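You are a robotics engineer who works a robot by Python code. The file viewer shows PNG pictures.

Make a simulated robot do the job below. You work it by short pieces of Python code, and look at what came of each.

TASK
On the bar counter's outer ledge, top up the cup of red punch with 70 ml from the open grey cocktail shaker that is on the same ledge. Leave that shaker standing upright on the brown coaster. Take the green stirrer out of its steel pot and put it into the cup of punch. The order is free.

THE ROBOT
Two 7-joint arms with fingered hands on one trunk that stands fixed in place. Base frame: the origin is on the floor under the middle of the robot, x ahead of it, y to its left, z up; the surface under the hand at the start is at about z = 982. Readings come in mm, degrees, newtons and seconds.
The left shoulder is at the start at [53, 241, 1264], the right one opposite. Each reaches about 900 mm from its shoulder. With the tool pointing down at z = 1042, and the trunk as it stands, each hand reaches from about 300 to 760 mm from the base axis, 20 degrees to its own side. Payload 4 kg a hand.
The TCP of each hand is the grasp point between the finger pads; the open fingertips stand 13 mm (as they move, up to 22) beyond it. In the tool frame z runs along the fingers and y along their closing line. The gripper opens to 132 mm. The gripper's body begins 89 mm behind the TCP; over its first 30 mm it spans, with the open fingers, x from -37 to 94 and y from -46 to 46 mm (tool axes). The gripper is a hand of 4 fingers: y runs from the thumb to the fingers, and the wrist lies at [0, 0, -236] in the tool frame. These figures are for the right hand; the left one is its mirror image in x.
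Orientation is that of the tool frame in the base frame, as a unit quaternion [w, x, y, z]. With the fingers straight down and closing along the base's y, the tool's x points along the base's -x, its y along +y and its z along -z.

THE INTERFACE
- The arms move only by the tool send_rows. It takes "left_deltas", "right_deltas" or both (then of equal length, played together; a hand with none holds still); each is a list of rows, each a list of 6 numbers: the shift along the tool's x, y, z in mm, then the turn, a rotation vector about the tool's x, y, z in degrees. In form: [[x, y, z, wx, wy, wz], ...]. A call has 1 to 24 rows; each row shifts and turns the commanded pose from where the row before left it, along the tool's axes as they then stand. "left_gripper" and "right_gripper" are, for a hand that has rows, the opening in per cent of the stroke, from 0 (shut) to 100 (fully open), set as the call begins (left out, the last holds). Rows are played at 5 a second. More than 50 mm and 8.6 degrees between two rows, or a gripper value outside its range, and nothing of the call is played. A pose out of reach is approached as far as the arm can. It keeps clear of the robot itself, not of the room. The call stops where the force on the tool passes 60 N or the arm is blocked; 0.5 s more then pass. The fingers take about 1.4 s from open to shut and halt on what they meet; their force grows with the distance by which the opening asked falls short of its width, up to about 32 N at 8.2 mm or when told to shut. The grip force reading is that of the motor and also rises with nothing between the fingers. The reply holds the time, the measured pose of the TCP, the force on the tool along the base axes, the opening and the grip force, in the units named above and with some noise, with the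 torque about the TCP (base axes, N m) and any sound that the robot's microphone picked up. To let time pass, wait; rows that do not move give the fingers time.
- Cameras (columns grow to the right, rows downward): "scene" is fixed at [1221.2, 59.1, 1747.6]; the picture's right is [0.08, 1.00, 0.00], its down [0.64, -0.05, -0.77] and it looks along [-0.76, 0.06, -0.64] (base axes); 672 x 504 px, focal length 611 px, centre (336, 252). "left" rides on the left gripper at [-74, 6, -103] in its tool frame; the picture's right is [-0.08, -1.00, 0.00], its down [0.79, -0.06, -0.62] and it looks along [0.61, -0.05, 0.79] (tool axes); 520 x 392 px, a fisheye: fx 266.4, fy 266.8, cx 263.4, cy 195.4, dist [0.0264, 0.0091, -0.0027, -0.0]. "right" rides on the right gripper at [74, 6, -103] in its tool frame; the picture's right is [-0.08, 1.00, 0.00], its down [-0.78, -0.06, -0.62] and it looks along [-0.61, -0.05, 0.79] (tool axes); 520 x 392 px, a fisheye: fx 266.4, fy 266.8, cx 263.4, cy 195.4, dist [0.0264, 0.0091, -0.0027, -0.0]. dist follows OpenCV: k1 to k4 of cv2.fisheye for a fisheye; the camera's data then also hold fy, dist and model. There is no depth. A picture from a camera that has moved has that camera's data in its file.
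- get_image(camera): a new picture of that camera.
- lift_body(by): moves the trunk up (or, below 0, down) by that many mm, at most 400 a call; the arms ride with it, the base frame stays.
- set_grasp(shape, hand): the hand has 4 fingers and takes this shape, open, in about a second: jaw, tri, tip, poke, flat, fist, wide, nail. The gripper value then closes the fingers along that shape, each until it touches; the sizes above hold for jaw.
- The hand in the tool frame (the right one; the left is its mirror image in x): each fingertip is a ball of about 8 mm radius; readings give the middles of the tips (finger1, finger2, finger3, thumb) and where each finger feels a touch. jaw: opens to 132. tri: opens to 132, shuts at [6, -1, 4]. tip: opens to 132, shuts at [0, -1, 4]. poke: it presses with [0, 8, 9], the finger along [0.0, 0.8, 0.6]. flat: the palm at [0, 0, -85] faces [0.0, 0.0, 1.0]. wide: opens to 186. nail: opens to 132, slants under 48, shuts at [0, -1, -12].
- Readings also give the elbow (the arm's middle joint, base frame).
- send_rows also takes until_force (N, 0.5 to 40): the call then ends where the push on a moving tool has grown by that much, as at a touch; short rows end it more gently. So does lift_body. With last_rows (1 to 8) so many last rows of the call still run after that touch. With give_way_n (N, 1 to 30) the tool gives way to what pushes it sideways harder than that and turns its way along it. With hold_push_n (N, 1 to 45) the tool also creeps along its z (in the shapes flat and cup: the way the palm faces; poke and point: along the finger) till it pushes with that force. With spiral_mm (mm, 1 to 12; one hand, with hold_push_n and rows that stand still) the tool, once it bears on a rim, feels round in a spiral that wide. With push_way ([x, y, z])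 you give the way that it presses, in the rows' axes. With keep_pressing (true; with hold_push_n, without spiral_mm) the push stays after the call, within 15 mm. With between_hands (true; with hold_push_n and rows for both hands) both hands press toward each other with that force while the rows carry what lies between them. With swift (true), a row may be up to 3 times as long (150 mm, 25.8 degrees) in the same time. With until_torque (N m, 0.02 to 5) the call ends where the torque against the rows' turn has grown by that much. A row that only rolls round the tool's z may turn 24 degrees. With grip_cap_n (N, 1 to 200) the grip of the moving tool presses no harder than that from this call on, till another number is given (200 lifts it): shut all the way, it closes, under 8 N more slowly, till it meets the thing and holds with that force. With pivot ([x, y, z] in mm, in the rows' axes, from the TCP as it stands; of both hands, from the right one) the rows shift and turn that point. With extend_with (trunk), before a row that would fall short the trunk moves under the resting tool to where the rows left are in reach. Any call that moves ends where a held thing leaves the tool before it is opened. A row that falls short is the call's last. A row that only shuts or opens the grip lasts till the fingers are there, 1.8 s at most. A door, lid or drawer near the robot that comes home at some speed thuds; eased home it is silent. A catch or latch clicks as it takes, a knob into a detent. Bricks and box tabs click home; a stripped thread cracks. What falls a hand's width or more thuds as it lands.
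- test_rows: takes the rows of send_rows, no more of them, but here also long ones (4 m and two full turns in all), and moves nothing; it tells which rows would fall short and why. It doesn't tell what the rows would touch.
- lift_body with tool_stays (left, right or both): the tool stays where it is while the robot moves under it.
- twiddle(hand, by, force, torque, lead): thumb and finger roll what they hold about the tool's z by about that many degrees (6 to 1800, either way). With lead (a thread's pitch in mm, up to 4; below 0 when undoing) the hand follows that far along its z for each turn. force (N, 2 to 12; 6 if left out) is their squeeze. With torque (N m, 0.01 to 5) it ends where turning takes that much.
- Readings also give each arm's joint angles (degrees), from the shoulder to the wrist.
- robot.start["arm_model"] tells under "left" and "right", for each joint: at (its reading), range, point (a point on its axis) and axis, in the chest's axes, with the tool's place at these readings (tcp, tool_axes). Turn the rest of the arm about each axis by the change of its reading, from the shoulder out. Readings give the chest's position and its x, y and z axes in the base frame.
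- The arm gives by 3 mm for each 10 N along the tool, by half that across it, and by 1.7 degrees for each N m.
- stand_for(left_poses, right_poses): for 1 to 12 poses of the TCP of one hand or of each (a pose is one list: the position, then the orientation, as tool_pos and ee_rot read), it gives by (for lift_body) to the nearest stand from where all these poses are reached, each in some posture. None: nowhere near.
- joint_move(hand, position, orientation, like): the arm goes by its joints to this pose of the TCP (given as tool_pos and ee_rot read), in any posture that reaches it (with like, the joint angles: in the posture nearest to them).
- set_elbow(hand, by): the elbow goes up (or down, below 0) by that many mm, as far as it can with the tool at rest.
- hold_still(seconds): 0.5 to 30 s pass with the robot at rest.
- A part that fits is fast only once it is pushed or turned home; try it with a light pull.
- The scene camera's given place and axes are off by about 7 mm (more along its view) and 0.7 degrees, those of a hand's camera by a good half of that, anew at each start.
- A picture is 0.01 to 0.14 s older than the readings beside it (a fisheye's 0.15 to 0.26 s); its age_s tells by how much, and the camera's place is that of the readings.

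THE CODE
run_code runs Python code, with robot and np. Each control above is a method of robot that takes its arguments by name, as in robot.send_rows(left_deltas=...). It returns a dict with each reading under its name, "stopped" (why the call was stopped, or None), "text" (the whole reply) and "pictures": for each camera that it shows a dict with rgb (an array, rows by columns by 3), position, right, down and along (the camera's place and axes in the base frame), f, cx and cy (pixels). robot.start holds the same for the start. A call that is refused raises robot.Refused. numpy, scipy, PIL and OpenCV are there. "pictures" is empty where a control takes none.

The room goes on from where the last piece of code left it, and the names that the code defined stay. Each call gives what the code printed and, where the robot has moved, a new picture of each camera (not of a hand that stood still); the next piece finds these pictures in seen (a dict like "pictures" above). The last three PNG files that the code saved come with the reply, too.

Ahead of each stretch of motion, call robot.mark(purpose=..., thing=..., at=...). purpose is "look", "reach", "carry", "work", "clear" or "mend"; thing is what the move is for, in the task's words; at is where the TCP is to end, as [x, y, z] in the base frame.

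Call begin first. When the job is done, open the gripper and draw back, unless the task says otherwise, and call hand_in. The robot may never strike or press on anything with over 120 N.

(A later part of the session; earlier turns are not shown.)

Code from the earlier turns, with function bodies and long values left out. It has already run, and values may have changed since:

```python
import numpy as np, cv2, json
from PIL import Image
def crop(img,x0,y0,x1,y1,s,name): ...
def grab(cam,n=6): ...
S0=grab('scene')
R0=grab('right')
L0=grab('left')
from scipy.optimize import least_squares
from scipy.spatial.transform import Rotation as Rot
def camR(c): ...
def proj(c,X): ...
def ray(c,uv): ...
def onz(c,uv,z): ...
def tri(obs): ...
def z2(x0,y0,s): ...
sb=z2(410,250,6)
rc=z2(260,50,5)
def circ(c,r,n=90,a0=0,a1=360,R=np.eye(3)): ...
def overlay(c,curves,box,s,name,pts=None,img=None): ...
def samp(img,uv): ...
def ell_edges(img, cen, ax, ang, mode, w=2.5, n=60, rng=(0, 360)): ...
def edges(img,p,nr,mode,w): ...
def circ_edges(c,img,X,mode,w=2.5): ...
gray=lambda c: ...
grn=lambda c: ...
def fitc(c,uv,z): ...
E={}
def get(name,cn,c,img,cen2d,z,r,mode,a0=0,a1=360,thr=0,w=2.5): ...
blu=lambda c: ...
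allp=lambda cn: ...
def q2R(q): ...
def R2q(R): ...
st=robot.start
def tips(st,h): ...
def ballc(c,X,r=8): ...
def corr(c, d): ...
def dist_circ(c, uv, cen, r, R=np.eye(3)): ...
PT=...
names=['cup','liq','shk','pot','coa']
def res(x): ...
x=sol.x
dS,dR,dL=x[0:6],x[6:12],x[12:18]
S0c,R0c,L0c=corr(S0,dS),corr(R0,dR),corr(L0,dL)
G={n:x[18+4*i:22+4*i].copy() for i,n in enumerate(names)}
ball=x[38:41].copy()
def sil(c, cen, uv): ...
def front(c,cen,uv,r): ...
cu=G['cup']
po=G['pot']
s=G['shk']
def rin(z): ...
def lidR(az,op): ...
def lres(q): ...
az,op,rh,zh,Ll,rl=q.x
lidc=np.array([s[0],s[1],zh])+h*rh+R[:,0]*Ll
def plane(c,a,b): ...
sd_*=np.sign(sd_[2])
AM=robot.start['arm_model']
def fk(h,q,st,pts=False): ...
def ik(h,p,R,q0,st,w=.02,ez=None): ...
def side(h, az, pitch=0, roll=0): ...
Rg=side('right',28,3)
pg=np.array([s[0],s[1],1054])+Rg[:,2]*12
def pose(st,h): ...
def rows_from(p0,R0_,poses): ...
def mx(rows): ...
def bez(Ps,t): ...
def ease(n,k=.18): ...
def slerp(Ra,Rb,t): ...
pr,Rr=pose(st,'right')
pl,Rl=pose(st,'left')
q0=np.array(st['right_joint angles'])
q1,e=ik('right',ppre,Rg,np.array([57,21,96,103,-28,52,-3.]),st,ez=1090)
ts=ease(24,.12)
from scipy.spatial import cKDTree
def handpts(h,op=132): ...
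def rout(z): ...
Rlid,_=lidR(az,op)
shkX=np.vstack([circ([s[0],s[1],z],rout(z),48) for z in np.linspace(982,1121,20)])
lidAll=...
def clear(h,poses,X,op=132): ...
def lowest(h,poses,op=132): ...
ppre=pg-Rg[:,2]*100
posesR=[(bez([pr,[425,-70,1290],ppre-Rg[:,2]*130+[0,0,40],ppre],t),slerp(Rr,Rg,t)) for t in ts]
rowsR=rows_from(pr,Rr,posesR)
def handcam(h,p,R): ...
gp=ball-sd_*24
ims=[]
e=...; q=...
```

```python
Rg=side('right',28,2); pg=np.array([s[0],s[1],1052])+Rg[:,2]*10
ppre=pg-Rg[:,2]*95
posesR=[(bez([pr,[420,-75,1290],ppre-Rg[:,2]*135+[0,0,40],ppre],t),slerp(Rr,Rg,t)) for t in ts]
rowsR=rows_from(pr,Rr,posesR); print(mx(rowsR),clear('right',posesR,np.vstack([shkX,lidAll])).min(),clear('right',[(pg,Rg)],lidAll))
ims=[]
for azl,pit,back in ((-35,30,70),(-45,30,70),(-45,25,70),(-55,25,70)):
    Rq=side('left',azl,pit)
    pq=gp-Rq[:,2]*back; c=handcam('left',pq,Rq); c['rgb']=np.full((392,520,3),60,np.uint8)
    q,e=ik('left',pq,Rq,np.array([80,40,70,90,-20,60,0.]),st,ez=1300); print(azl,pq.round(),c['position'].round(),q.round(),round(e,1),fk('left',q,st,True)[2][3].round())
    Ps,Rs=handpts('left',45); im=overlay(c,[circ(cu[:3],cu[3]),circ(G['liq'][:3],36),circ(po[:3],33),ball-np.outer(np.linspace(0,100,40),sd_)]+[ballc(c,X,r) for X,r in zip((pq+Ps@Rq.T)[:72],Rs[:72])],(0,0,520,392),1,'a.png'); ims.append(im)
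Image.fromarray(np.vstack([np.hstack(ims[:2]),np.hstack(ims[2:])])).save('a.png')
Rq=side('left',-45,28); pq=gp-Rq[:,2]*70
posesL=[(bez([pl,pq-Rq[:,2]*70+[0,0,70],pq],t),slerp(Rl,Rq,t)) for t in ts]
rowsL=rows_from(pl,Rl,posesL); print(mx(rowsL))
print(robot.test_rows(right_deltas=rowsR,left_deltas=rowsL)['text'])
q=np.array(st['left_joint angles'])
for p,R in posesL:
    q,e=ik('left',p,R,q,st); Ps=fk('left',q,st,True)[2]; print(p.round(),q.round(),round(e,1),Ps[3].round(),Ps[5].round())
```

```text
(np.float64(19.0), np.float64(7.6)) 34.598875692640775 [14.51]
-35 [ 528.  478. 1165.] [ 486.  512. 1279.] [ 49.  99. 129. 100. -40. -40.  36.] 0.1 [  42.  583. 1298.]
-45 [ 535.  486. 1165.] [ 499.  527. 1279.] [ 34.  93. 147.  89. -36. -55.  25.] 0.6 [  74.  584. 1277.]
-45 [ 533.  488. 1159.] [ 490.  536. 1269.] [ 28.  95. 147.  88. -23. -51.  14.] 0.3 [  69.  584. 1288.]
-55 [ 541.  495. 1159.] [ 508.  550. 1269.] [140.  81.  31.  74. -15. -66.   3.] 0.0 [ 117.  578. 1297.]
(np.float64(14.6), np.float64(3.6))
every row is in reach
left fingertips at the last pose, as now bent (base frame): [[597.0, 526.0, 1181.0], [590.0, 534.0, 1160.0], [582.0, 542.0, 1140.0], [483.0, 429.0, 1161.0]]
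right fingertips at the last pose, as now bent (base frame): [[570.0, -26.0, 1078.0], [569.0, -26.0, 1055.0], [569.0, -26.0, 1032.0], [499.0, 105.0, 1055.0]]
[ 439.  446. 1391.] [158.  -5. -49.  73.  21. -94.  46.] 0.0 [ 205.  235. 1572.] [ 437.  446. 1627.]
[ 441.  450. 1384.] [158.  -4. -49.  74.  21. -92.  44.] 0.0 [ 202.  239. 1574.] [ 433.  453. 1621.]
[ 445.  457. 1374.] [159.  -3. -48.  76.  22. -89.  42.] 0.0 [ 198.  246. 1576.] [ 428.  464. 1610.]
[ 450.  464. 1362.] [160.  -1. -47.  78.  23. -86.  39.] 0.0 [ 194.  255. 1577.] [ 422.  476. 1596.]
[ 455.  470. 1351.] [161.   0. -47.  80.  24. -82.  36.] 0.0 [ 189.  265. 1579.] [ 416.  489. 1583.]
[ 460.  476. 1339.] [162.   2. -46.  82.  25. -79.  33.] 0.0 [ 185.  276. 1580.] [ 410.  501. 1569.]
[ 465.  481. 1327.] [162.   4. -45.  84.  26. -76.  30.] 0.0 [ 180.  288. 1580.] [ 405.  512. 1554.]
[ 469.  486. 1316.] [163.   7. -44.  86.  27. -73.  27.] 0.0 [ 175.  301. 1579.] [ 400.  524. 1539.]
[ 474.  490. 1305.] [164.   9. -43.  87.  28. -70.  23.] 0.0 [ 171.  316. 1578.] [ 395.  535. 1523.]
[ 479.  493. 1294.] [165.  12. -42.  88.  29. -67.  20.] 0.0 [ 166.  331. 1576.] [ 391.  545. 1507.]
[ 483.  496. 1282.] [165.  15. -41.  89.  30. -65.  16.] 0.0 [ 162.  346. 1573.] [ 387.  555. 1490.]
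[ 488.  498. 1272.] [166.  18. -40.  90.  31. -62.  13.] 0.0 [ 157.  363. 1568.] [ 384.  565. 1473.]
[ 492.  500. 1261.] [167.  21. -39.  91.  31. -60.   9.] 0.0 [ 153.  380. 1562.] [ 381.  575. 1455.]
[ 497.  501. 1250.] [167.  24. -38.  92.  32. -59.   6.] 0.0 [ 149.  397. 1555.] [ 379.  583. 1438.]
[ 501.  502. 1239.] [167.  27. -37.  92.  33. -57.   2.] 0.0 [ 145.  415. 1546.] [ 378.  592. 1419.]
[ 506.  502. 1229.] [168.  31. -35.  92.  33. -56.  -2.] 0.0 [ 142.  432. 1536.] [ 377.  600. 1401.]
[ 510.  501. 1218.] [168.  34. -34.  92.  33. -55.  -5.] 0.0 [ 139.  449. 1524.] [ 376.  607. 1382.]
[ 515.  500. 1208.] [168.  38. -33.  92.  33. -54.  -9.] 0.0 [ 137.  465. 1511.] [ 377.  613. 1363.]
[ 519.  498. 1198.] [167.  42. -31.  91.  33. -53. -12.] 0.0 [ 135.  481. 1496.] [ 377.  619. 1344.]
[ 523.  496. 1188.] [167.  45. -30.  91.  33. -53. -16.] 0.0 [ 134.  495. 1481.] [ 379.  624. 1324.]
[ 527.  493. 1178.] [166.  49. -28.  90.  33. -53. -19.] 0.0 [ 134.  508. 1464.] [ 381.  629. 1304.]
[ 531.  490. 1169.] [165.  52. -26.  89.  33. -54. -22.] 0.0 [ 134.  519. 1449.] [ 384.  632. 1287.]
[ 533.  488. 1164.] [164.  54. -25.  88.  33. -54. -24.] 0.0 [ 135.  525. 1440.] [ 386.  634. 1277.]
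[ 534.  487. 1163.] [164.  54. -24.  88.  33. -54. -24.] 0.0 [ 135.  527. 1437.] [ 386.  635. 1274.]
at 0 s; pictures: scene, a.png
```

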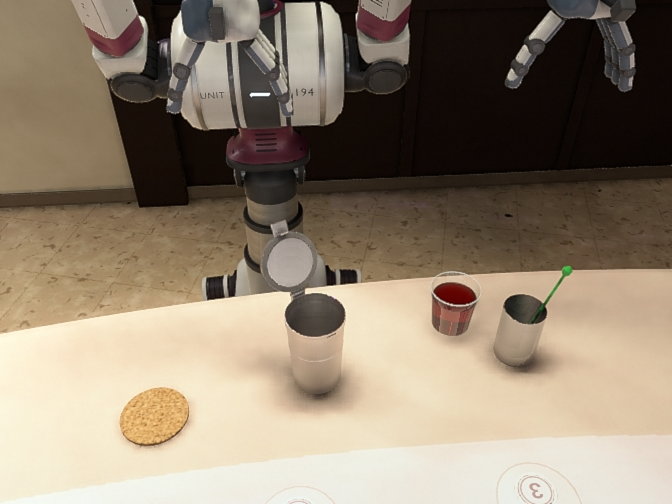

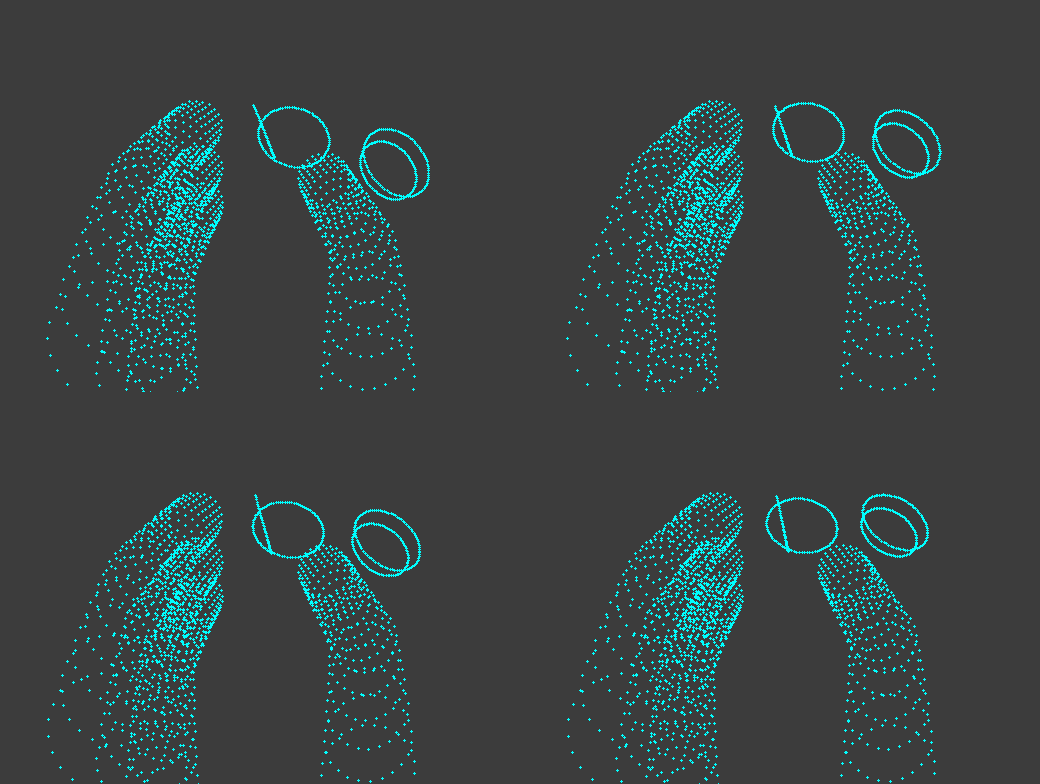

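```python
Z=np.array([0,0,1.])
def azv(a): return np.array([np.cos(np.radians(a)),np.sin(np.radians(a)),0])
def rz(a): return Rot.from_rotvec([0,0,np.radians(a)]).as_matrix()
base0=np.array([s[0],s[1],982.]); Hs=139.
def vret(th,zb=2.5):
    zz=np.linspace(zb,Hs,600); r=34.6+(43.3-34.6)*zz/Hs; t=np.radians(th)
    u0=(zz*np.cos(t)-(Hs*np.cos(t)-43.3*np.sin(t)))/np.sin(t); c=np.clip(u0/r,-1,1)
    return np.trapezoid(r**2*(np.arccos(c)-c*np.sqrt(1-c*c)),zz)/1000
print([(t,round(vret(t))) for t in range(56,90,2)])
print('V0',np.pi*np.mean((34.6+8.7*np.linspace(2.5,42,50)/Hs)**2)*39.5/1000)
def pourM(th,psi,pa):  # rotation of the shaker; pa: pour azimuth in the shaker's first frame
    return rz(psi)@Rot.from_rotvec(np.cross(Z,azv(pa))*np.radians(th)).as_matrix()
ims=[];ims2=[]
Rq=side('left',-48,28); pq=gp-Rq[:,2]*70
for psi in (-10,0,10):
    pa=121; lip0=base0+Z*Hs+azv(pa)*43.3
    Lw=np.array([cu[0],cu[1],1080])-azv(pa+psi)*14
    for th in (0,40,70,80):
        M=pourM(th,psi,pa); p=Lw+M@(pg-lip0); R=M@Rg
        q,e=ik('right',p,R,np.array([70,20,70,100,-28,52,-50.]),st,ez=1150); Ps=fk('right',q,st,True)[2]; print(psi,th,p.round(),q.round(),round(e,1),Ps[3].round(),Ps[5].round())
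    M=pourM(75,psi,pa); p=Lw+M@(pg-lip0); R=M@Rg; Hp,Hr=handpts('right',81)
    X=Lw+(np.vstack([shkX,lidAll])-lip0)@M.T
    ims.append(overlay(S0c,[X,p+Hp@R.T],(370,200,520,350),3,'a.png'))
    c=handcam('left',pq,Rq); c['rgb']=np.full((392,520,3),60,np.uint8)
    ims2.append(overlay(c,[X,circ(cu[:3],cu[3]),circ(G['liq'][:3],36)],(320,40,470,190),3,'a.png'))
    print(robot.stand_for(right_poses=[list(map(float,p))+R2q(R)])['text'])
Image.fromarray(np.vstack([np.hstack(ims),np.hstack(ims2)])).save('a.png')
```

```text
[(56, 325), (58, 302), (60, 277), (62, 251), (64, 223), (66, 196), (68, 170), (70, 144), (72, 119), (74, 96), (76, 74), (78, 55), (80, 37), (82, 21), (84, 9), (86, 1), (88, 0)]
V0 160.8243199990943
-10 0 [ 539.  261. 1011.] [ 72. -20.  64.  76. -14.  84.  23.] 0.0 [ 346. -101. 1149.] [ 314.  188. 1019.]
-10 40 [ 551.  229. 1055.] [ 72. -12.  71.  85. -19.  85. -24.] 0.0 [ 363. -143. 1150.] [ 326.  158. 1053.]
-10 70 [ 552.  227. 1097.] [ 72.  -9.  77.  89. -22.  85. -60.] 0.0 [ 367. -156. 1150.] [ 327.  153. 1089.]
-10 80 [ 550.  231. 1111.] [ 72.  -9.  79.  90. -22.  84. -72.] 0.0 [ 367. -156. 1150.] [ 327.  156. 1100.]
by: 0.0
0 0 [ 547.  267. 1011.] [ 73. -14.  65.  79. -20.  73.  23.] 0.0 [ 359. -134. 1149.] [ 339.  156. 1019.]
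0 40 [ 565.  237. 1055.] [ 73.  -6.  72.  87. -24.  72. -23.] 0.0 [ 371. -175. 1150.] [ 355.  128. 1053.]
0 70 [ 566.  236. 1097.] [ 72.  -4.  78.  91. -24.  71. -59.] 0.0 [ 374. -188. 1150.] [ 358.  124. 1089.]
0 80 [ 564.  239. 1111.] [ 72.  -4.  80.  92. -24.  70. -71.] 0.0 [ 374. -187. 1150.] [ 356.  126. 1100.]
by: 0.0
10 0 [ 554.  274. 1011.] [ 73.  -9.  66.  80. -27.  60.  25.] 0.0 [ 368. -162. 1149.] [ 368.  129. 1019.]
10 40 [ 577.  248. 1055.] [ 73.  -2.  74.  85. -29.  57. -20.] 0.0 [ 375. -199. 1150.] [ 389.  104. 1053.]
10 70 [ 578.  247. 1097.] [ 72.  -0.  80.  89. -28.  55. -57.] 0.0 [ 377. -211. 1150.] [ 392.  101. 1089.]
10 80 [ 575.  250. 1111.] [ 72.  -0.  82.  90. -27.  55. -69.] 0.0 [ 377. -211. 1150.] [ 391.  103. 1100.]
by: 0.0
at 0 s; pictures: scene, a.png
```

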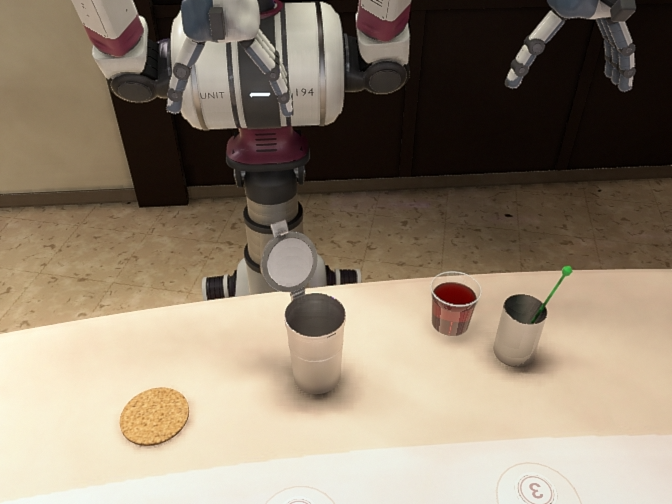

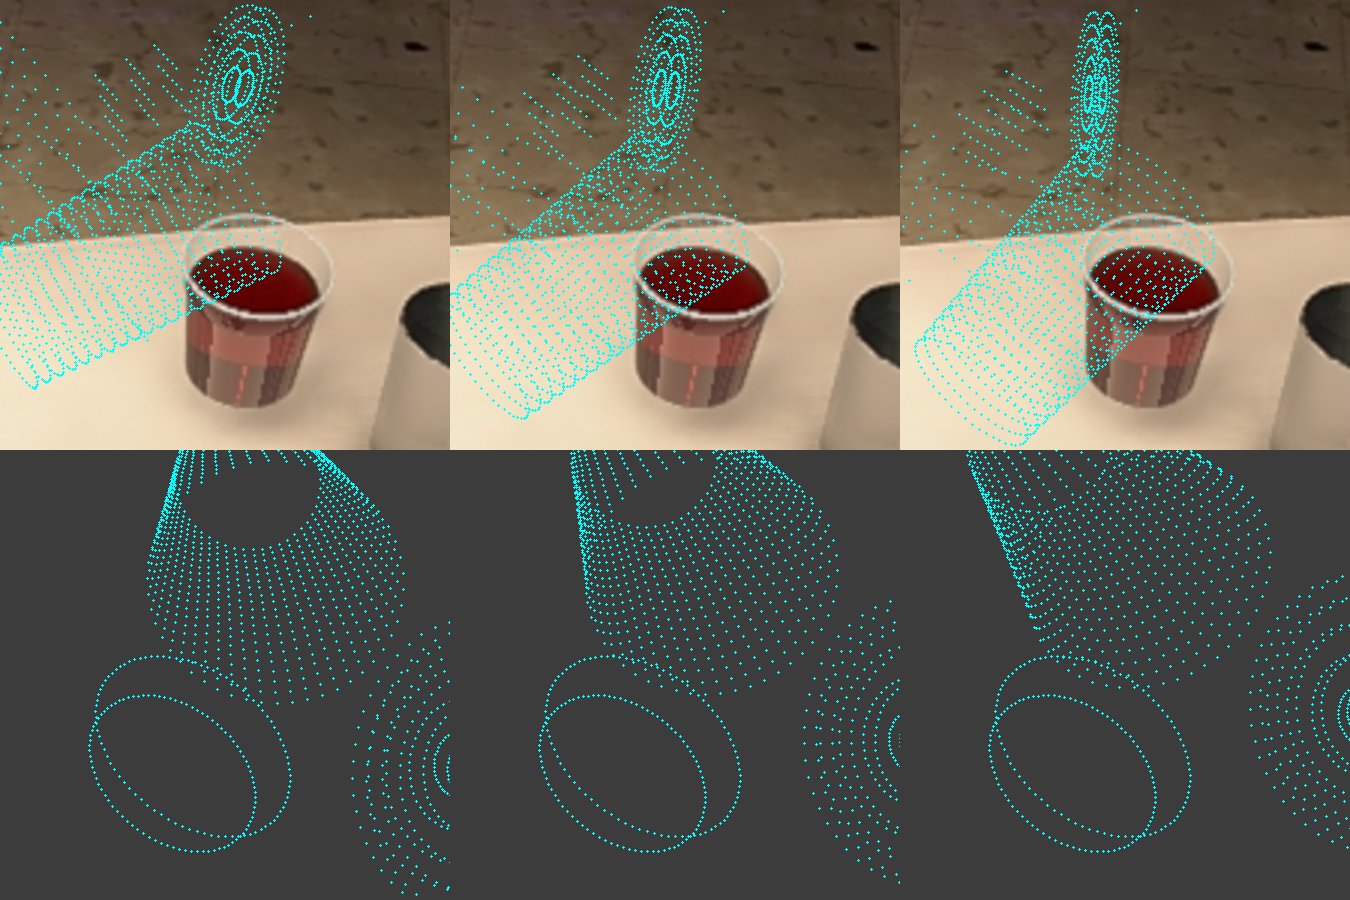

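```python
posesL=[(bez([pl,pq-Rq[:,2]*70+[0,0,70],pq],t),slerp(Rl,Rq,t)) for t in ts]
rowsL=rows_from(pl,Rl,posesL)
t_=robot.test_rows(right_deltas=rowsR,left_deltas=rowsL)['text']; print(t_)
assert t_.startswith('every row')
robot.mark(purpose='reach',thing='green stirrer',at=[float(v) for v in pq])
r=robot.set_grasp(shape='tip',hand='left'); print(r['left_fingertips'],r['left_tool_pos'])
robot.mark(purpose='reach',thing='grey cocktail shaker',at=[float(v) for v in ppre])
r=robot.send_rows(right_deltas=rowsR,left_deltas=rowsL,left_gripper=32,right_gripper=100); print(r['text'])
cmd={'right':posesR[-1],'left':posesL[-1]}
print(cmd['right'][0],R2q(cmd['right'][1]),cmd['left'][0],R2q(cmd['left'][1]))
```

```text
every row is in reach
left fingertips at the last pose, as now bent (base frame): [[602.0, 526.0, 1181.0], [594.0, 534.0, 1160.0], [587.0, 542.0, 1140.0], [482.0, 434.0, 1161.0]]
right fingertips at the last pose, as now bent (base frame): [[570.0, -26.0, 1078.0], [569.0, -26.0, 1055.0], [569.0, -26.0, 1032.0], [499.0, 105.0, 1055.0]]
[[-22.8, 100.2, -9.9], [-0.4, 74.0, 5.0], [23.3, 99.9, -9.8], [-1.0, -75.5, 3.3]] [437.6, 444.6, 1392.8]
t: 6.2
left_tool_pos: [536.8, 486.6, 1162.7]
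left_ee_rot: [0.47, 0.347, 0.784, -0.211]
left_wrist_force: [0.1, -0.7, -0.7]
left_moment: [0.02, -0.02, 0.03]
left_opening: 41.0
left_gripper_force: 0.1
left_shape: tip
left_fingertips: [[-23.1, 99.4, -9.3], [0.4, 27.8, 4.5], [22.6, 98.8, -9.1], [0.5, -30.9, 4.0]]
left_joint angles: [154.4, 46.5, -27.7, 84.7, 45.6, -64.0, -32.5]
left_elbow: [179.8, 499.3, 1456.3]
right_tool_pos: [530.1, 37.0, 1054.3]
right_ee_rot: [-0.169, 0.697, 0.174, 0.675]
right_wrist_force: [-0.3, -0.7, 0.0]
right_moment: [0.0, -0.05, 0.02]
right_opening: 132.0
right_gripper_force: 0.1
right_shape: jaw
right_fingertips: [[22.9, 74.2, 4.7], [0.4, 74.7, 5.3], [-23.1, 74.7, 4.6], [0.1, -74.7, 4.0]]
right_joint angles: [74.6, 27.4, 67.9, 121.9, -31.6, 73.6, 16.2]
right_elbow: [355.2, -373.6, 1164.8]
left joints allow a turn about the tool's z of: [160.0, -220.0]
right joints allow a turn about the tool's z of: [250.0, -180.0]
trunk travel left (down, up): [-275.0, 76.0]
chest position: [32.8, -0.8, 1263.7]
chest axes: [[0.9999, 0.0, -0.0131], [0.0, 1.0, 0.0002], [0.0131, -0.0002, 0.9999]]
[ 529.69   36.52 1054.97] [-0.16805306977561682, 0.6979723340088217, 0.17402404807821367, 0.6740240480782129] [ 536.15  489.38 1162.55] [0.4705106938470695, 0.3486413504419222, 0.7830612939961842, -0.20948485764513794]
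at 6 s; pictures: scene, right, left
```

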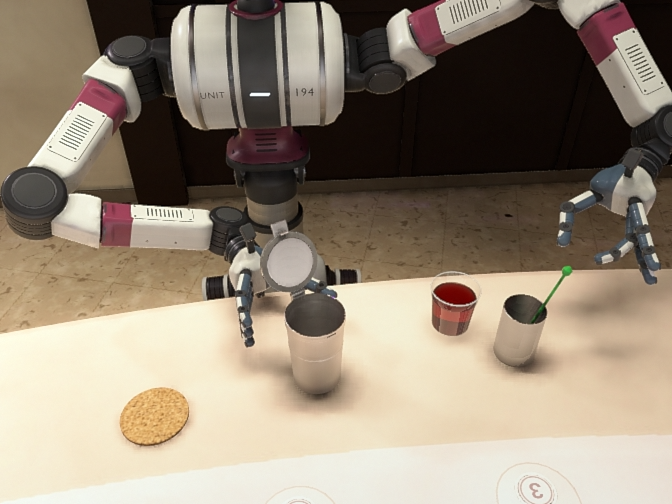

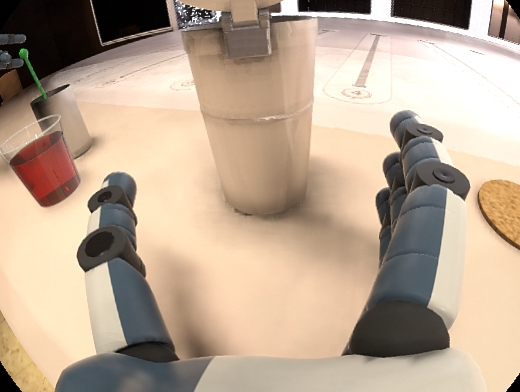

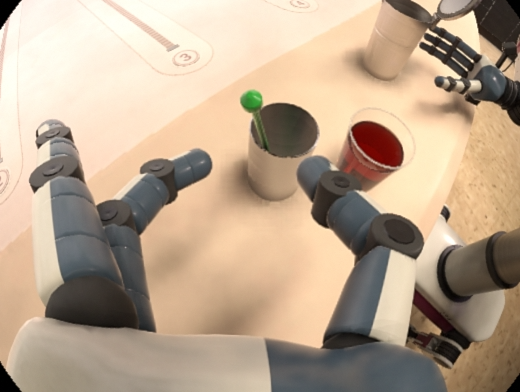

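```python
S1=grab('scene');R1=grab('right');L1=grab('left'); st1=r
S1c,R1c,L1c=corr(S1,dS),corr(R1,dR),corr(L1,dL)
print(L1['position'],R1['position'])
cur=[circ(s[:3],s[3]),circ([s[0],s[1],982],35.6),circ([s[0],s[1],1065],40.8),circ(cu[:3],cu[3]),circ([cu[0],cu[1],982],30),circ(G['liq'][:3],G['liq'][3]),circ(po[:3],po[3]),circ([po[0],po[1],982],33),ballc(L1c,ball,7.5)]
overlay(R1c,cur,(0,0,340,240),4,'a.png');overlay(L1c,cur,(220,70,430,210),6,'b.png')
crop(R1['rgb'],0,100,100,220,10,'c.png')
```

```text
[ 503.   534.4 1276.9] [ 444.6  -16.5 1132.8]
at 6 s; pictures: a.png, b.png, c.png
```

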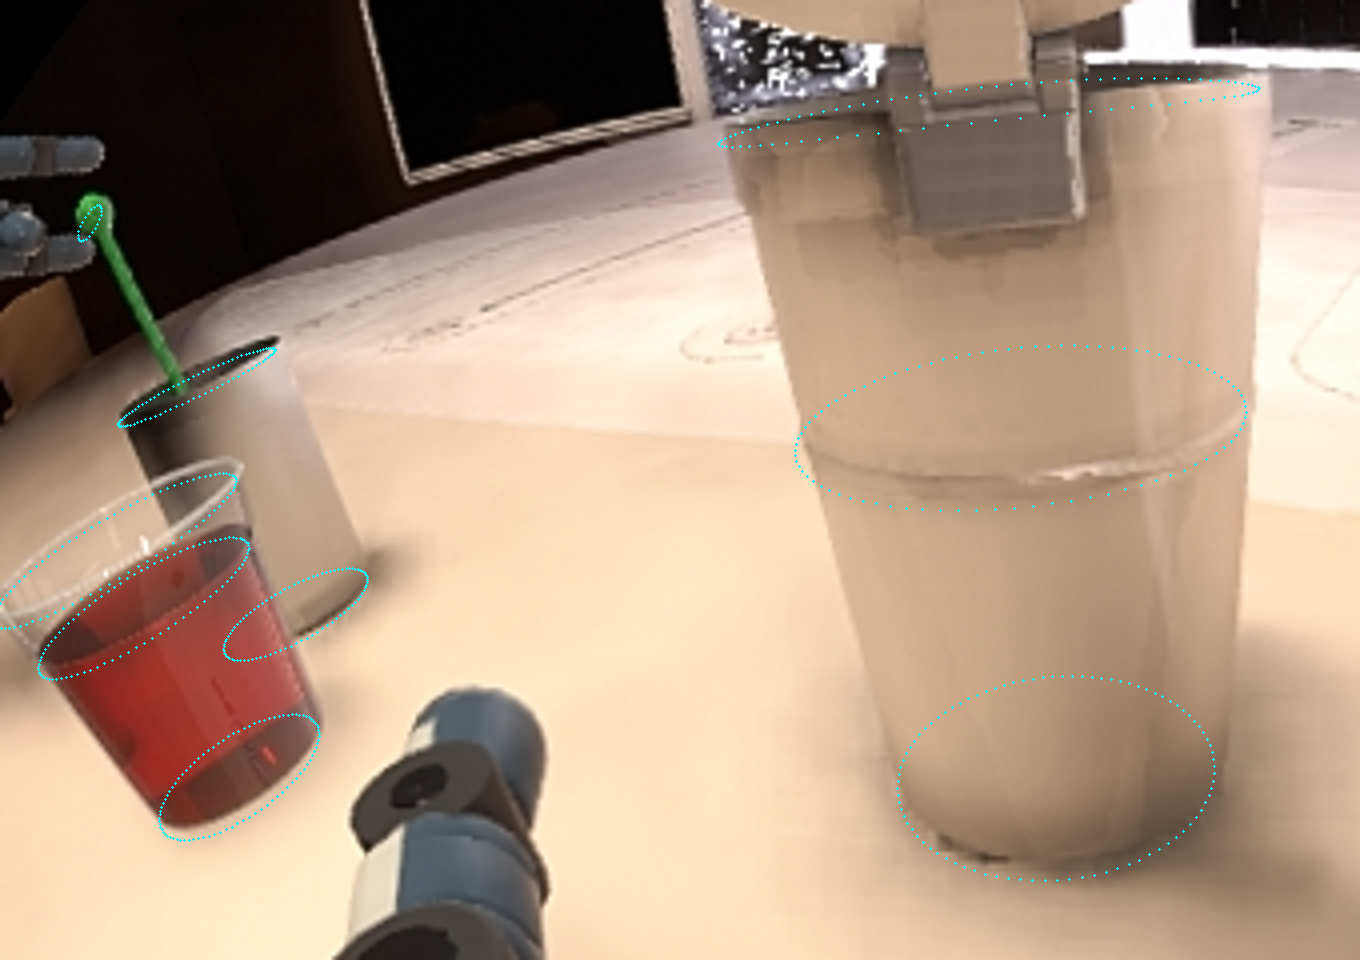

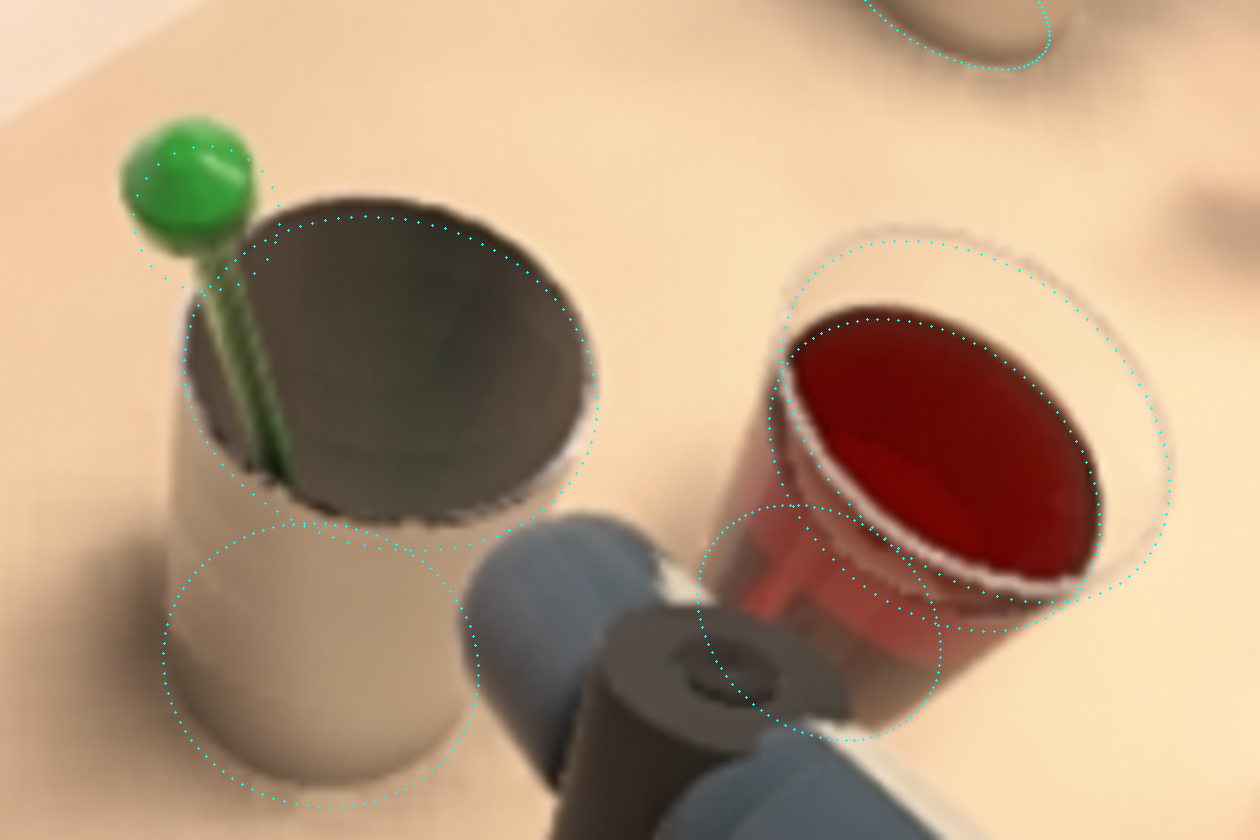

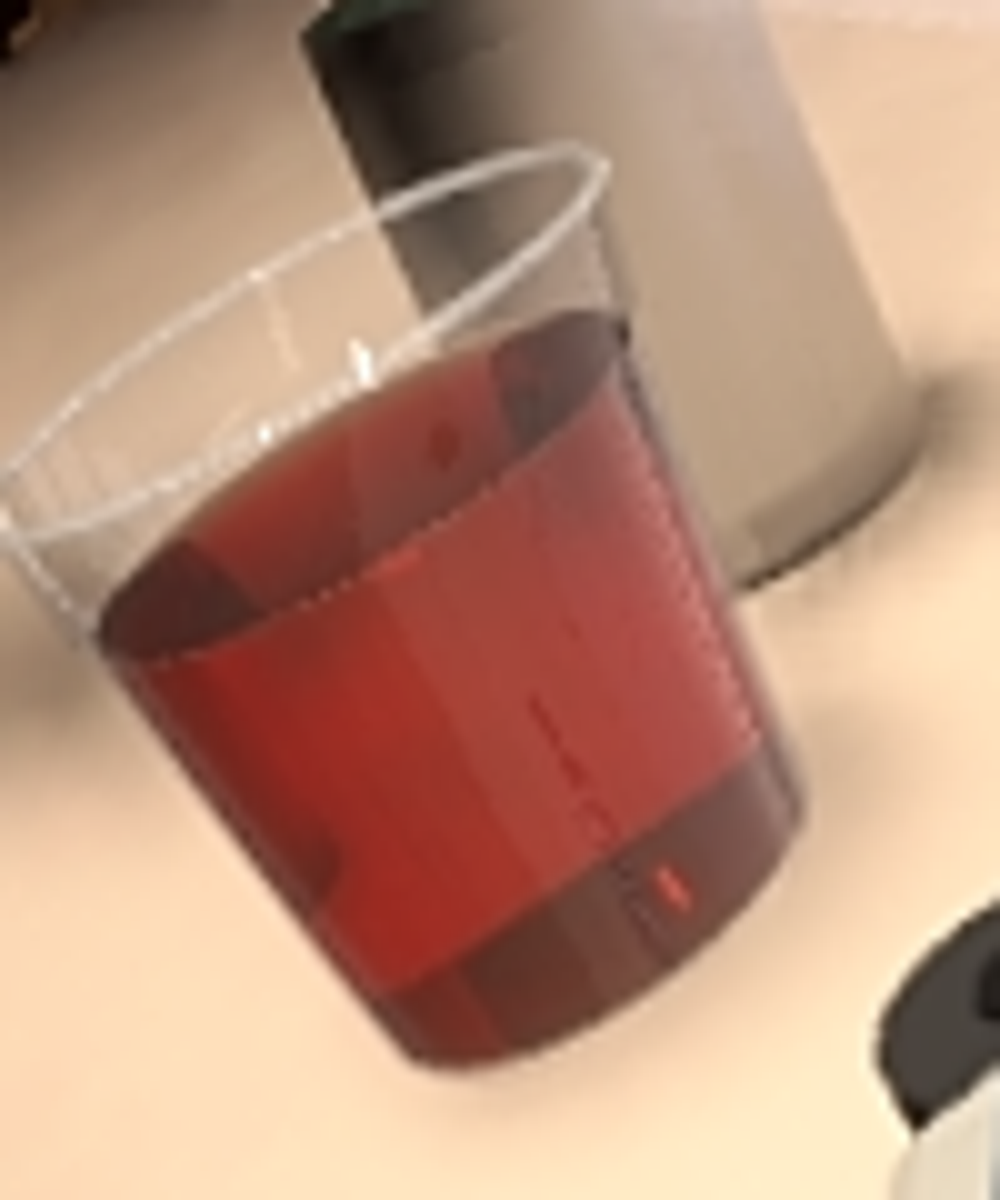

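```python
def shift_edges(c,img,X,mode,sh,w=2):
    p=proj(c,X)+sh; tg=np.gradient(p,axis=0); nr=np.c_[tg[:,1],-tg[:,0]]; nr/=np.linalg.norm(nr,axis=1)[:,None]
    nr*=np.sign(np.sum((p-p.mean(0))*nr)); return edges(img,p,nr,mode,w)
up=np.array([0,0,4.])
lb=z2(220,70,6); r10=z2(0,100,10); r4=z2(0,0,4)
E2={}
uv,g=circ_edges(L1c,gray(L1),circ(po[:3]+up,32.2,60),'up',1.5); E2[('pot','L1')]=uv[g>25]
uv,g=circ_edges(L1c,grn(L1),circ(G['liq'][:3]+up,36,40,195,345),'up',2); E2[('liq','L1')]=uv[g>25]
uv,g=circ_edges(L1c,blu(L1),circ(cu[:3]+up,40.5,25,40,150),'ridge',1.5); a_=uv[g>15]
uv,g=circ_edges(L1c,-blu(L1),circ(cu[:3]+up,40.5,25,200,340),'ridge',1.5); E2[('cup','L1')]=np.vstack([a_,uv[g>3]])
E2[('cup','R1')]=np.array([r10(*p) for p in [(20,465),(100,385),(200,310),(260,275),(330,237),(380,215),(470,174),(560,149),(603,162),(580,205),(520,265),(440,325),(380,365),(265,437),(170,487),(90,522),(30,537)]])
E2[('liq','R1')]=np.array([r10(*p) for p in [(100,625),(130,578),(190,518),(260,460),(340,408),(420,368),(500,333),(570,310),(625,330),(590,395),(520,460),(420,540),(320,598),(230,638),(150,660)]])
E2[('shk','R1')]=np.array([r4(*p) for p in [(726,127),(760,116),(850,97),(1100,67),(1180,63),(1250,66),(1200,79),(1120,90),(850,116)]])
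uv,g=circ_edges(L1c,gray(L1),circ(s[:3]+up,43.3,30,20,170),'up',2); E2[('shk','L1')]=uv[g>25]
E2[('cupb','R1')]=np.array([r10(*p) for p in [(440,1068),(500,1064),(580,1035),(660,988),(740,920),(790,855)]])
E2[('cupb','S')]=np.array([sb(*p) for p in [(140,462),(180,497),(240,514),(300,508),(335,485)]])
E2[('shkb','R1')]=np.array([r4(*p) for p in [(915,815),(945,842),(1000,859),(1060,862),(1120,853),(1180,828)]])
E2[('potb','L1')]=np.array([lb(*p) for p in [(178,670),(215,735),(270,772),(335,786),(400,772),(450,730)]])
E2[('potb','R1')]=np.array([r10(*p) for p in [(750,590),(820,553),(880,505),(915,460)]])
allp=lambda cn:np.vstack([v for k,v in E2.items() if k[1]==cn])
overlay(L1c,[],(220,0,460,210),5,'a.png',allp('L1'))
tr1=tips(st1,'right');tl1=tips(st1,'left')
overlay(S1c,[ballc(S1c,X) for X in np.vstack([tr1,tl1])],(540,200,672,300),8,'b.png')
overlay(R1c,[circ(G['coa'][:3]+up,50.8)],(440,160,520,270),8,'c.png')
```

```text
at 6 s; pictures: a.png, b.png, c.png
```

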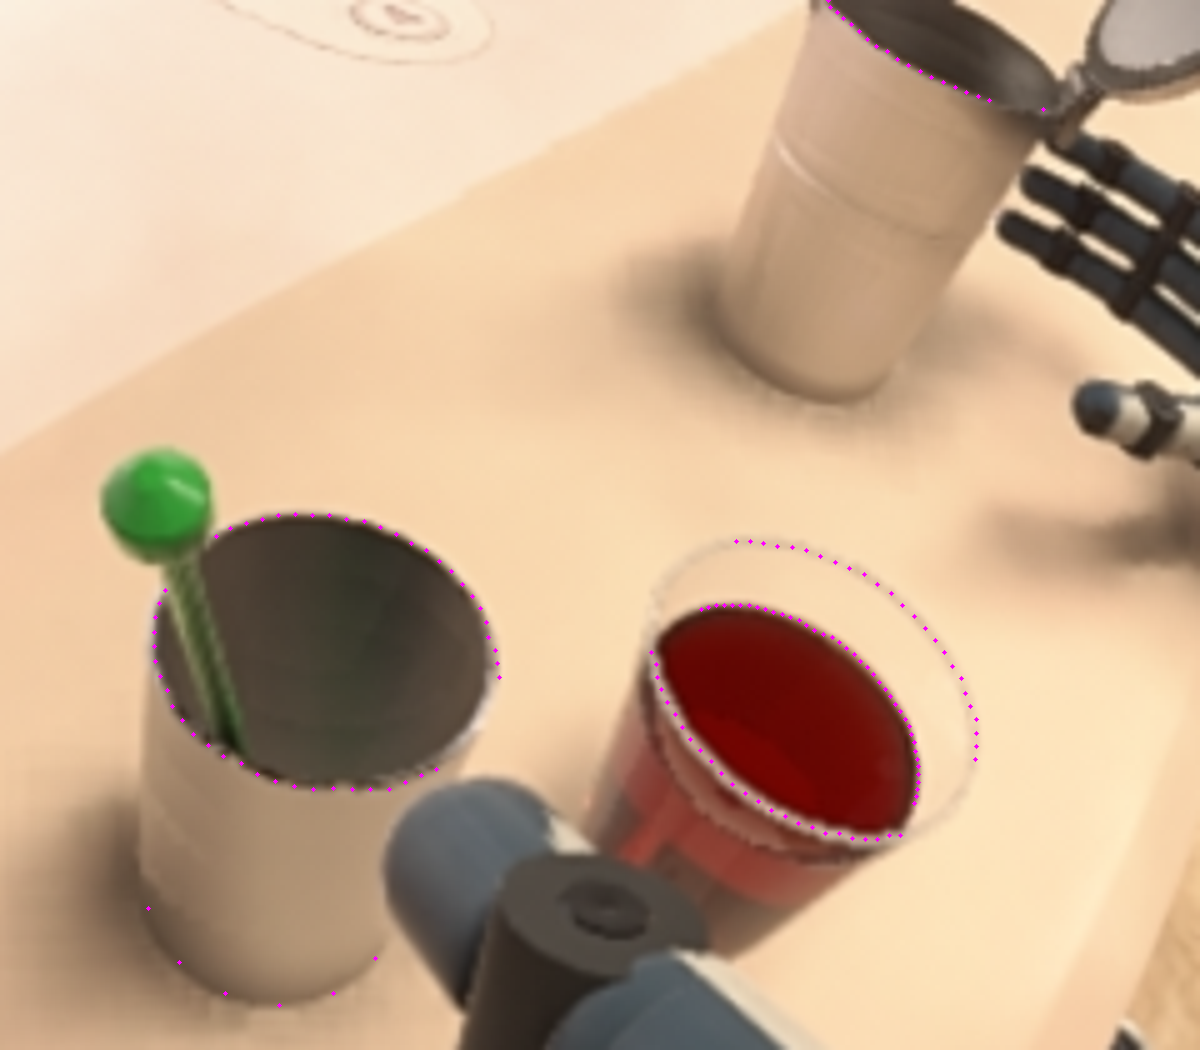

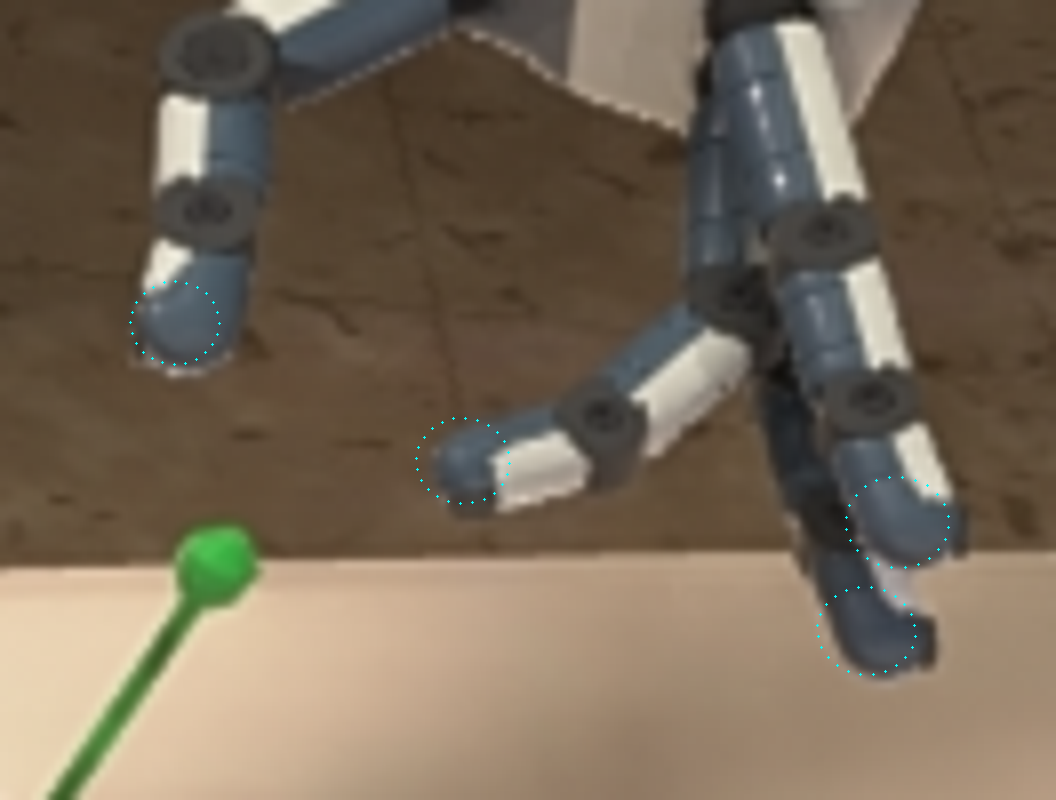

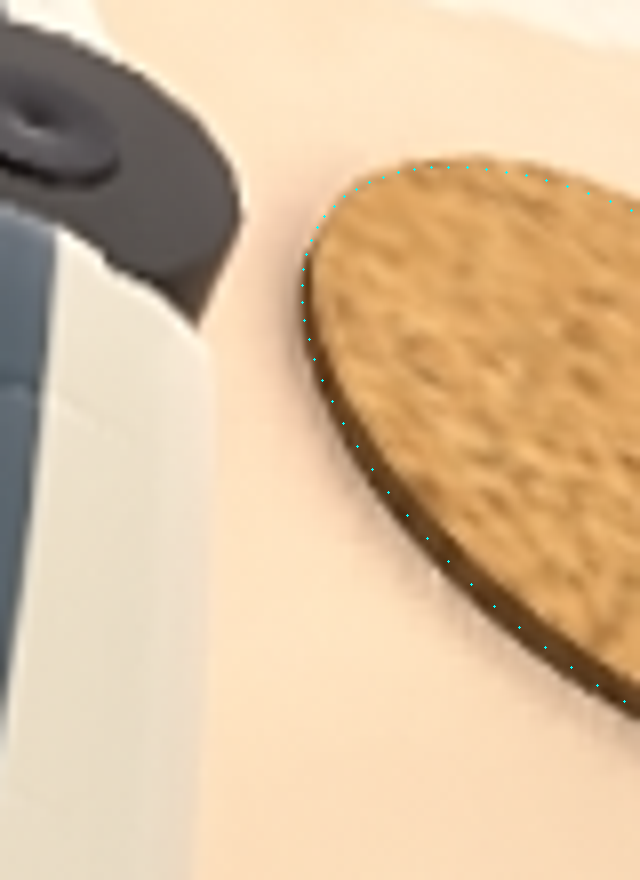

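```python
c8=z2(440,160,8); s8=z2(540,200,8); l5=z2(220,0,5); l3=lambda x,y:np.array([x,y],float)
E2[('coa','R1')]=np.array([c8(*p) for p in [(630,200),(560,172),(470,156),(390,168),(335,208),(314,280),(335,380),(400,485),(480,570),(560,637),(630,682)]])
EE=dict(E); EE.update(E2)
PT2=PT+[('S',tl1[3],s8(188,322),1.),('S',tl1[1],s8(480,470),1.),('S',tl1[0],s8(912,520),1.),('S',tl1[2],s8(884,630),1.),
        ('L1',tr1[3],l5(1102,408),1.),('L1',tr1[2],l5(1015,228),1.),('L1',tr1[1],l5(1038,185),1.),
        ('L1',tl1[3],lb(565,615),2.5),('L1',tl1[1],l3(197,163),2.5)]
base={'S':S0,'R':R0,'L':L0,'R1':R1,'L1':L1}
xx0=np.r_[x,985,30,35,33,np.zeros(24)]
def cams(x):
    o={'S':corr(S0,x[0:6])}
    for i,k in enumerate(['R','L','R1','L1']): o[k]=corr(corr(base[k],x[45+6*i:51+6*i]),x[6:12] if k[0]=='R' else x[12:18])
    return o
def res2(x):
    C=cams(x)
    r=[x[0:3]/[4,4,7],x[3:6]/.45,x[6:9]/2.5,x[9:12]/.3,x[12:15]/2.5,x[15:18]/.3,(x[45:69].reshape(4,6)/[.4,.4,.4,.08,.08,.08]).ravel()]
    cs={n:x[18+4*i:22+4*i] for i,n in enumerate(names)}
    cs['cupb']=np.r_[cs['cup'][:2],x[41],x[42]];cs['shkb']=np.r_[cs['shk'][:2],x[41],x[43]];cs['potb']=np.r_[cs['pot'][:2],x[41],x[44]]
    for (n,cn),uv in EE.items():
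        if (n,cn)==('liq','R'): continue
        q=cs[n]; r.append(dist_circ(C[cn],uv,q[:3],q[3])/(.3*np.sqrt(max(len(uv),5)/5)))
    for cn,X,uv,s_ in PT2: r.append((proj(C[cn],X)[0]-uv)/s_)
    for cn,uv in (('S',sb(942,124)),('R',rc(1263,490)),('L1',lb(189,187)),('R1',r4(94,213))): r.append((proj(C[cn],x[38:41])[0]-uv)/.5)
    r.append((x[18:20]-x[22:24])/.2)
    return np.concatenate(r)
sol=least_squares(res2,xx0,loss='soft_l1'); x=sol.x; sd=np.sqrt(np.diag(np.linalg.inv(sol.jac.T@sol.jac)))
print(x[:18].reshape(3,6)); print(x[45:].reshape(4,6))
for i,n in enumerate(names): print(n,x[18+4*i:22+4*i],sd[18+4*i:22+4*i])
print('ball',x[38:41],'table, base radii',x[41:45],sol.cost)
dS,dR,dL=x[0:6],x[6:12],x[12:18]; C=cams(x); S0c,R0c,L0c,R1c,L1c=C['S'],C['R'],C['L'],C['R1'],C['L1']
G={n:x[18+4*i:22+4*i].copy() for i,n in enumerate(names)}; ball=x[38:41].copy(); zT=x[41]
s=G['shk'];cu=G['cup'];po=G['pot'];lq=G['liq'];co=G['coa']
cur=[circ(s[:3],s[3]),circ([s[0],s[1],zT],x[43]),circ(cu[:3],cu[3]),circ([cu[0],cu[1],zT],x[42]),circ(lq[:3],lq[3]),circ(po[:3],po[3]),circ([po[0],po[1],zT],x[44])]
overlay(R1c,cur,(0,0,340,240),4,'a.png');overlay(L1c,cur,(220,0,460,210),5,'b.png')
print('shaker R1 left',sil(R1c,s,[r4(728,150),r4(752,225),r4(790,380),r4(830,540),r4(870,690),r4(893,770)]))
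print('shaker R1 right',sil(R1c,s,[r4(1272,100),r4(1263,200),r4(1255,380),r4(1243,550),r4(1232,700),r4(1225,760)]))
print('cup R1',sil(R1c,cu,[r10(30,560),r10(100,660),r10(250,860),r10(380,1020),r10(603,220),r10(640,330),r10(730,590),r10(795,770)]))
print('band',front(R1c,s,r4(1020,478),41),'hinge block',front(R1c,s,r4(1000,228),47))
```

```text
Traceback (most recent call last):
  File "code17", line 26, in <module>
    sol=least_squares(res2,xx0,loss='soft_l1'); x=sol.x; sd=np.sqrt(np.diag(np.linalg.inv(sol.jac.T@sol.jac)))
  File "code17", line 21, in res2
    q=cs[n]; r.append(dist_circ(C[cn],uv,q[:3],q[3])/(.3*np.sqrt(max(len(uv),5)/5)))
                      ~~~~~~~~~^^^^^^^^^^^^^^^^^^^^^
  File "code6", line 11, in dist_circ
    p0=proj(c,q); p1=proj(c,q+tg*.1); p2=proj(c,q+u*.1); T=p1-p0; T/=np.linalg.norm(T,axis=1)[:,None]; N=np.c_[T[:,1],-T[:,0]]
                     ~~~~^^^^^^^^^^^
  File "code3", line 13, in proj
    return np.c_[c['f']*p[:,0]*s+c['cx'],c['fy']*p[:,1]*s+c['cy']]
           ~~~~~^^^^^^^^^^^^^^^^^^^^^^^^^^^^^^^^^^^^^^^^^^^^^^^^^^
<run_path>.BrokenOff: this piece has run for an hour
at 6 s; pictures: none, as the robot has not moved
```

```python
import time, os
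t0=time.time(); r0=res2(xx0); print(time.time()-t0,len(r0),np.abs(r0).max(),np.sum(np.abs(r0)>3))
t0=time.time(); A=np.random.rand(1000,69); np.linalg.svd(A,full_matrices=False); print(time.time()-t0,os.cpu_count())
```

```text
0.0411226749420166 983 26.39302940612864 99
0.022443771362304688 2
at 6 s; pictures: none, as the robot has not moved
```

```python
AA=np.radians(np.arange(0,360,2.)); UC=np.c_[np.cos(AA),np.sin(AA),0*AA]
def dist_circ2(c,uv,cen,r,R=np.eye(3)):
    p=proj(c,cen+r*UC@R.T); D=((uv[:,None,:]-p[None])**2).sum(2); i=D.argmin(1)
    T=p[(i+1)%180]-p[i-1]; T/=np.linalg.norm(T,axis=1)[:,None]; N=np.c_[T[:,1],-T[:,0]]
    return np.sum((uv-p[i])*N,1)
dist_circ=dist_circ2
def gn(f,x,it=8,h=1e-3,k=2.):
    x=np.array(x,float)
    for n in range(it):
        r=f(x); J=np.array([(f(x+h*e)-r)/h for e in np.eye(len(x))]).T; J[np.abs(J)>1e3]=0
        w=1/np.maximum(1,np.abs(r)/k); H=J.T@(J*w[:,None]); dx=-np.linalg.solve(H+1e-9*np.eye(len(x)),J.T@(w*r)); x+=dx
        if np.abs(dx).max()<.02: break
    return x,np.sqrt(np.diag(np.linalg.inv(H+1e-9*np.eye(len(x))))),f(x),np.abs(dx).max()
t0=time.time(); x,sd,rr,dx=gn(res2,xx0); print(time.time()-t0,dx,(rr**2).sum(),np.abs(rr).max())
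print(x[:18].reshape(3,6)); print(x[45:].reshape(4,6))
for i,n in enumerate(names): print(n,x[18+4*i:22+4*i],sd[18+4*i:22+4*i])
print('ball',x[38:41],'table, base radii',x[41:45])
dS,dR,dL=x[0:6],x[6:12],x[12:18]; C=cams(x); S0c,R0c,L0c,R1c,L1c=C['S'],C['R'],C['L'],C['R1'],C['L1']
G={n:x[18+4*i:22+4*i].copy() for i,n in enumerate(names)}; ball=x[38:41].copy(); zT=x[41]
s=G['shk'];cu=G['cup'];po=G['pot'];lq=G['liq'];co=G['coa']
cur=[circ(s[:3],s[3]),circ([s[0],s[1],zT],x[43]),circ(cu[:3],cu[3]),circ([cu[0],cu[1],zT],x[42]),circ(lq[:3],lq[3]),circ(po[:3],po[3]),circ([po[0],po[1],zT],x[44])]
overlay(R1c,cur,(0,0,340,240),4,'a.png');overlay(L1c,cur,(220,0,460,210),5,'b.png')
print('shaker R1 left',sil(R1c,s,[r4(728,150),r4(752,225),r4(790,380),r4(830,540),r4(870,690),r4(893,770)]))
print('shaker R1 right',sil(R1c,s,[r4(1272,100),r4(1263,200),r4(1255,380),r4(1243,550),r4(1232,700),r4(1225,760)]))
print('cup R1',sil(R1c,cu,[r10(30,560),r10(100,660),r10(250,860),r10(380,1020),r10(603,220),r10(640,330),r10(730,590),r10(795,770)]))
print('band',front(R1c,s,r4(1020,478),41),'hinge block',front(R1c,s,r4(1000,228),47))
```

```text
9.794406175613403 0.00775016191451834 173.38576188497646 2.4286507070766232
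[[-3.73  1.19 -0.72  0.44  0.09  0.2 ]
 [ 2.19  1.74  0.03  0.06  0.22  0.48]
 [ 6.07  3.28 -0.79 -0.22 -0.32 -0.28]]
[[ 0.23 -0.45  0.02  0.01  0.07 -0.01]
 [ 0.26  0.11 -0.05 -0.02  0.09  0.05]
 [-0.18  0.5  -0.02 -0.   -0.06  0.04]
 [-0.13 -0.02  0.03  0.01 -0.11 -0.07]]
cup [ 509.1   309.61 1066.25   40.26] [0.47 0.39 0.5  0.13]
liq [ 509.07  309.72 1047.37   35.71] [0.48 0.41 0.53 0.17]
shk [ 604.35   75.69 1122.26   43.12] [0.46 0.39 0.44 0.15]
pot [ 579.82  399.1  1082.37   32.33] [0.5  0.44 0.55 0.13]
coa [ 659.3  -167.86  987.42   50.44] [0.77 0.67 0.76 0.18]
ball [ 577.55  448.35 1154.8 ] table, base radii [984.89  29.75  36.2   31.84]
shaker R1 left [[  43.45 1118.48]
 [  41.89 1105.52]
 [  40.67 1077.8 ]
 [  39.53 1046.05]
 [  38.21 1011.36]
 [  37.22  989.88]]
shaker R1 right [[  44.2  1117.64]
 [  42.48 1101.05]
 [  40.96 1069.2 ]
 [  39.03 1035.04]
 [  37.38  999.5 ]
 [  36.19  983.1 ]]
cup R1 [[  38.06 1060.66]
 [  36.81 1046.7 ]
 [  33.92 1016.81]
 [  31.2   990.55]
 [  38.16 1060.31]
 [  36.92 1046.52]
 [  33.31 1012.37]
 [  30.22  987.13]]
band [ 567.98   56.58 1068.09] hinge block [ 563.33   52.7  1106.  ]
at 6 s; pictures: a.png, b.png
```

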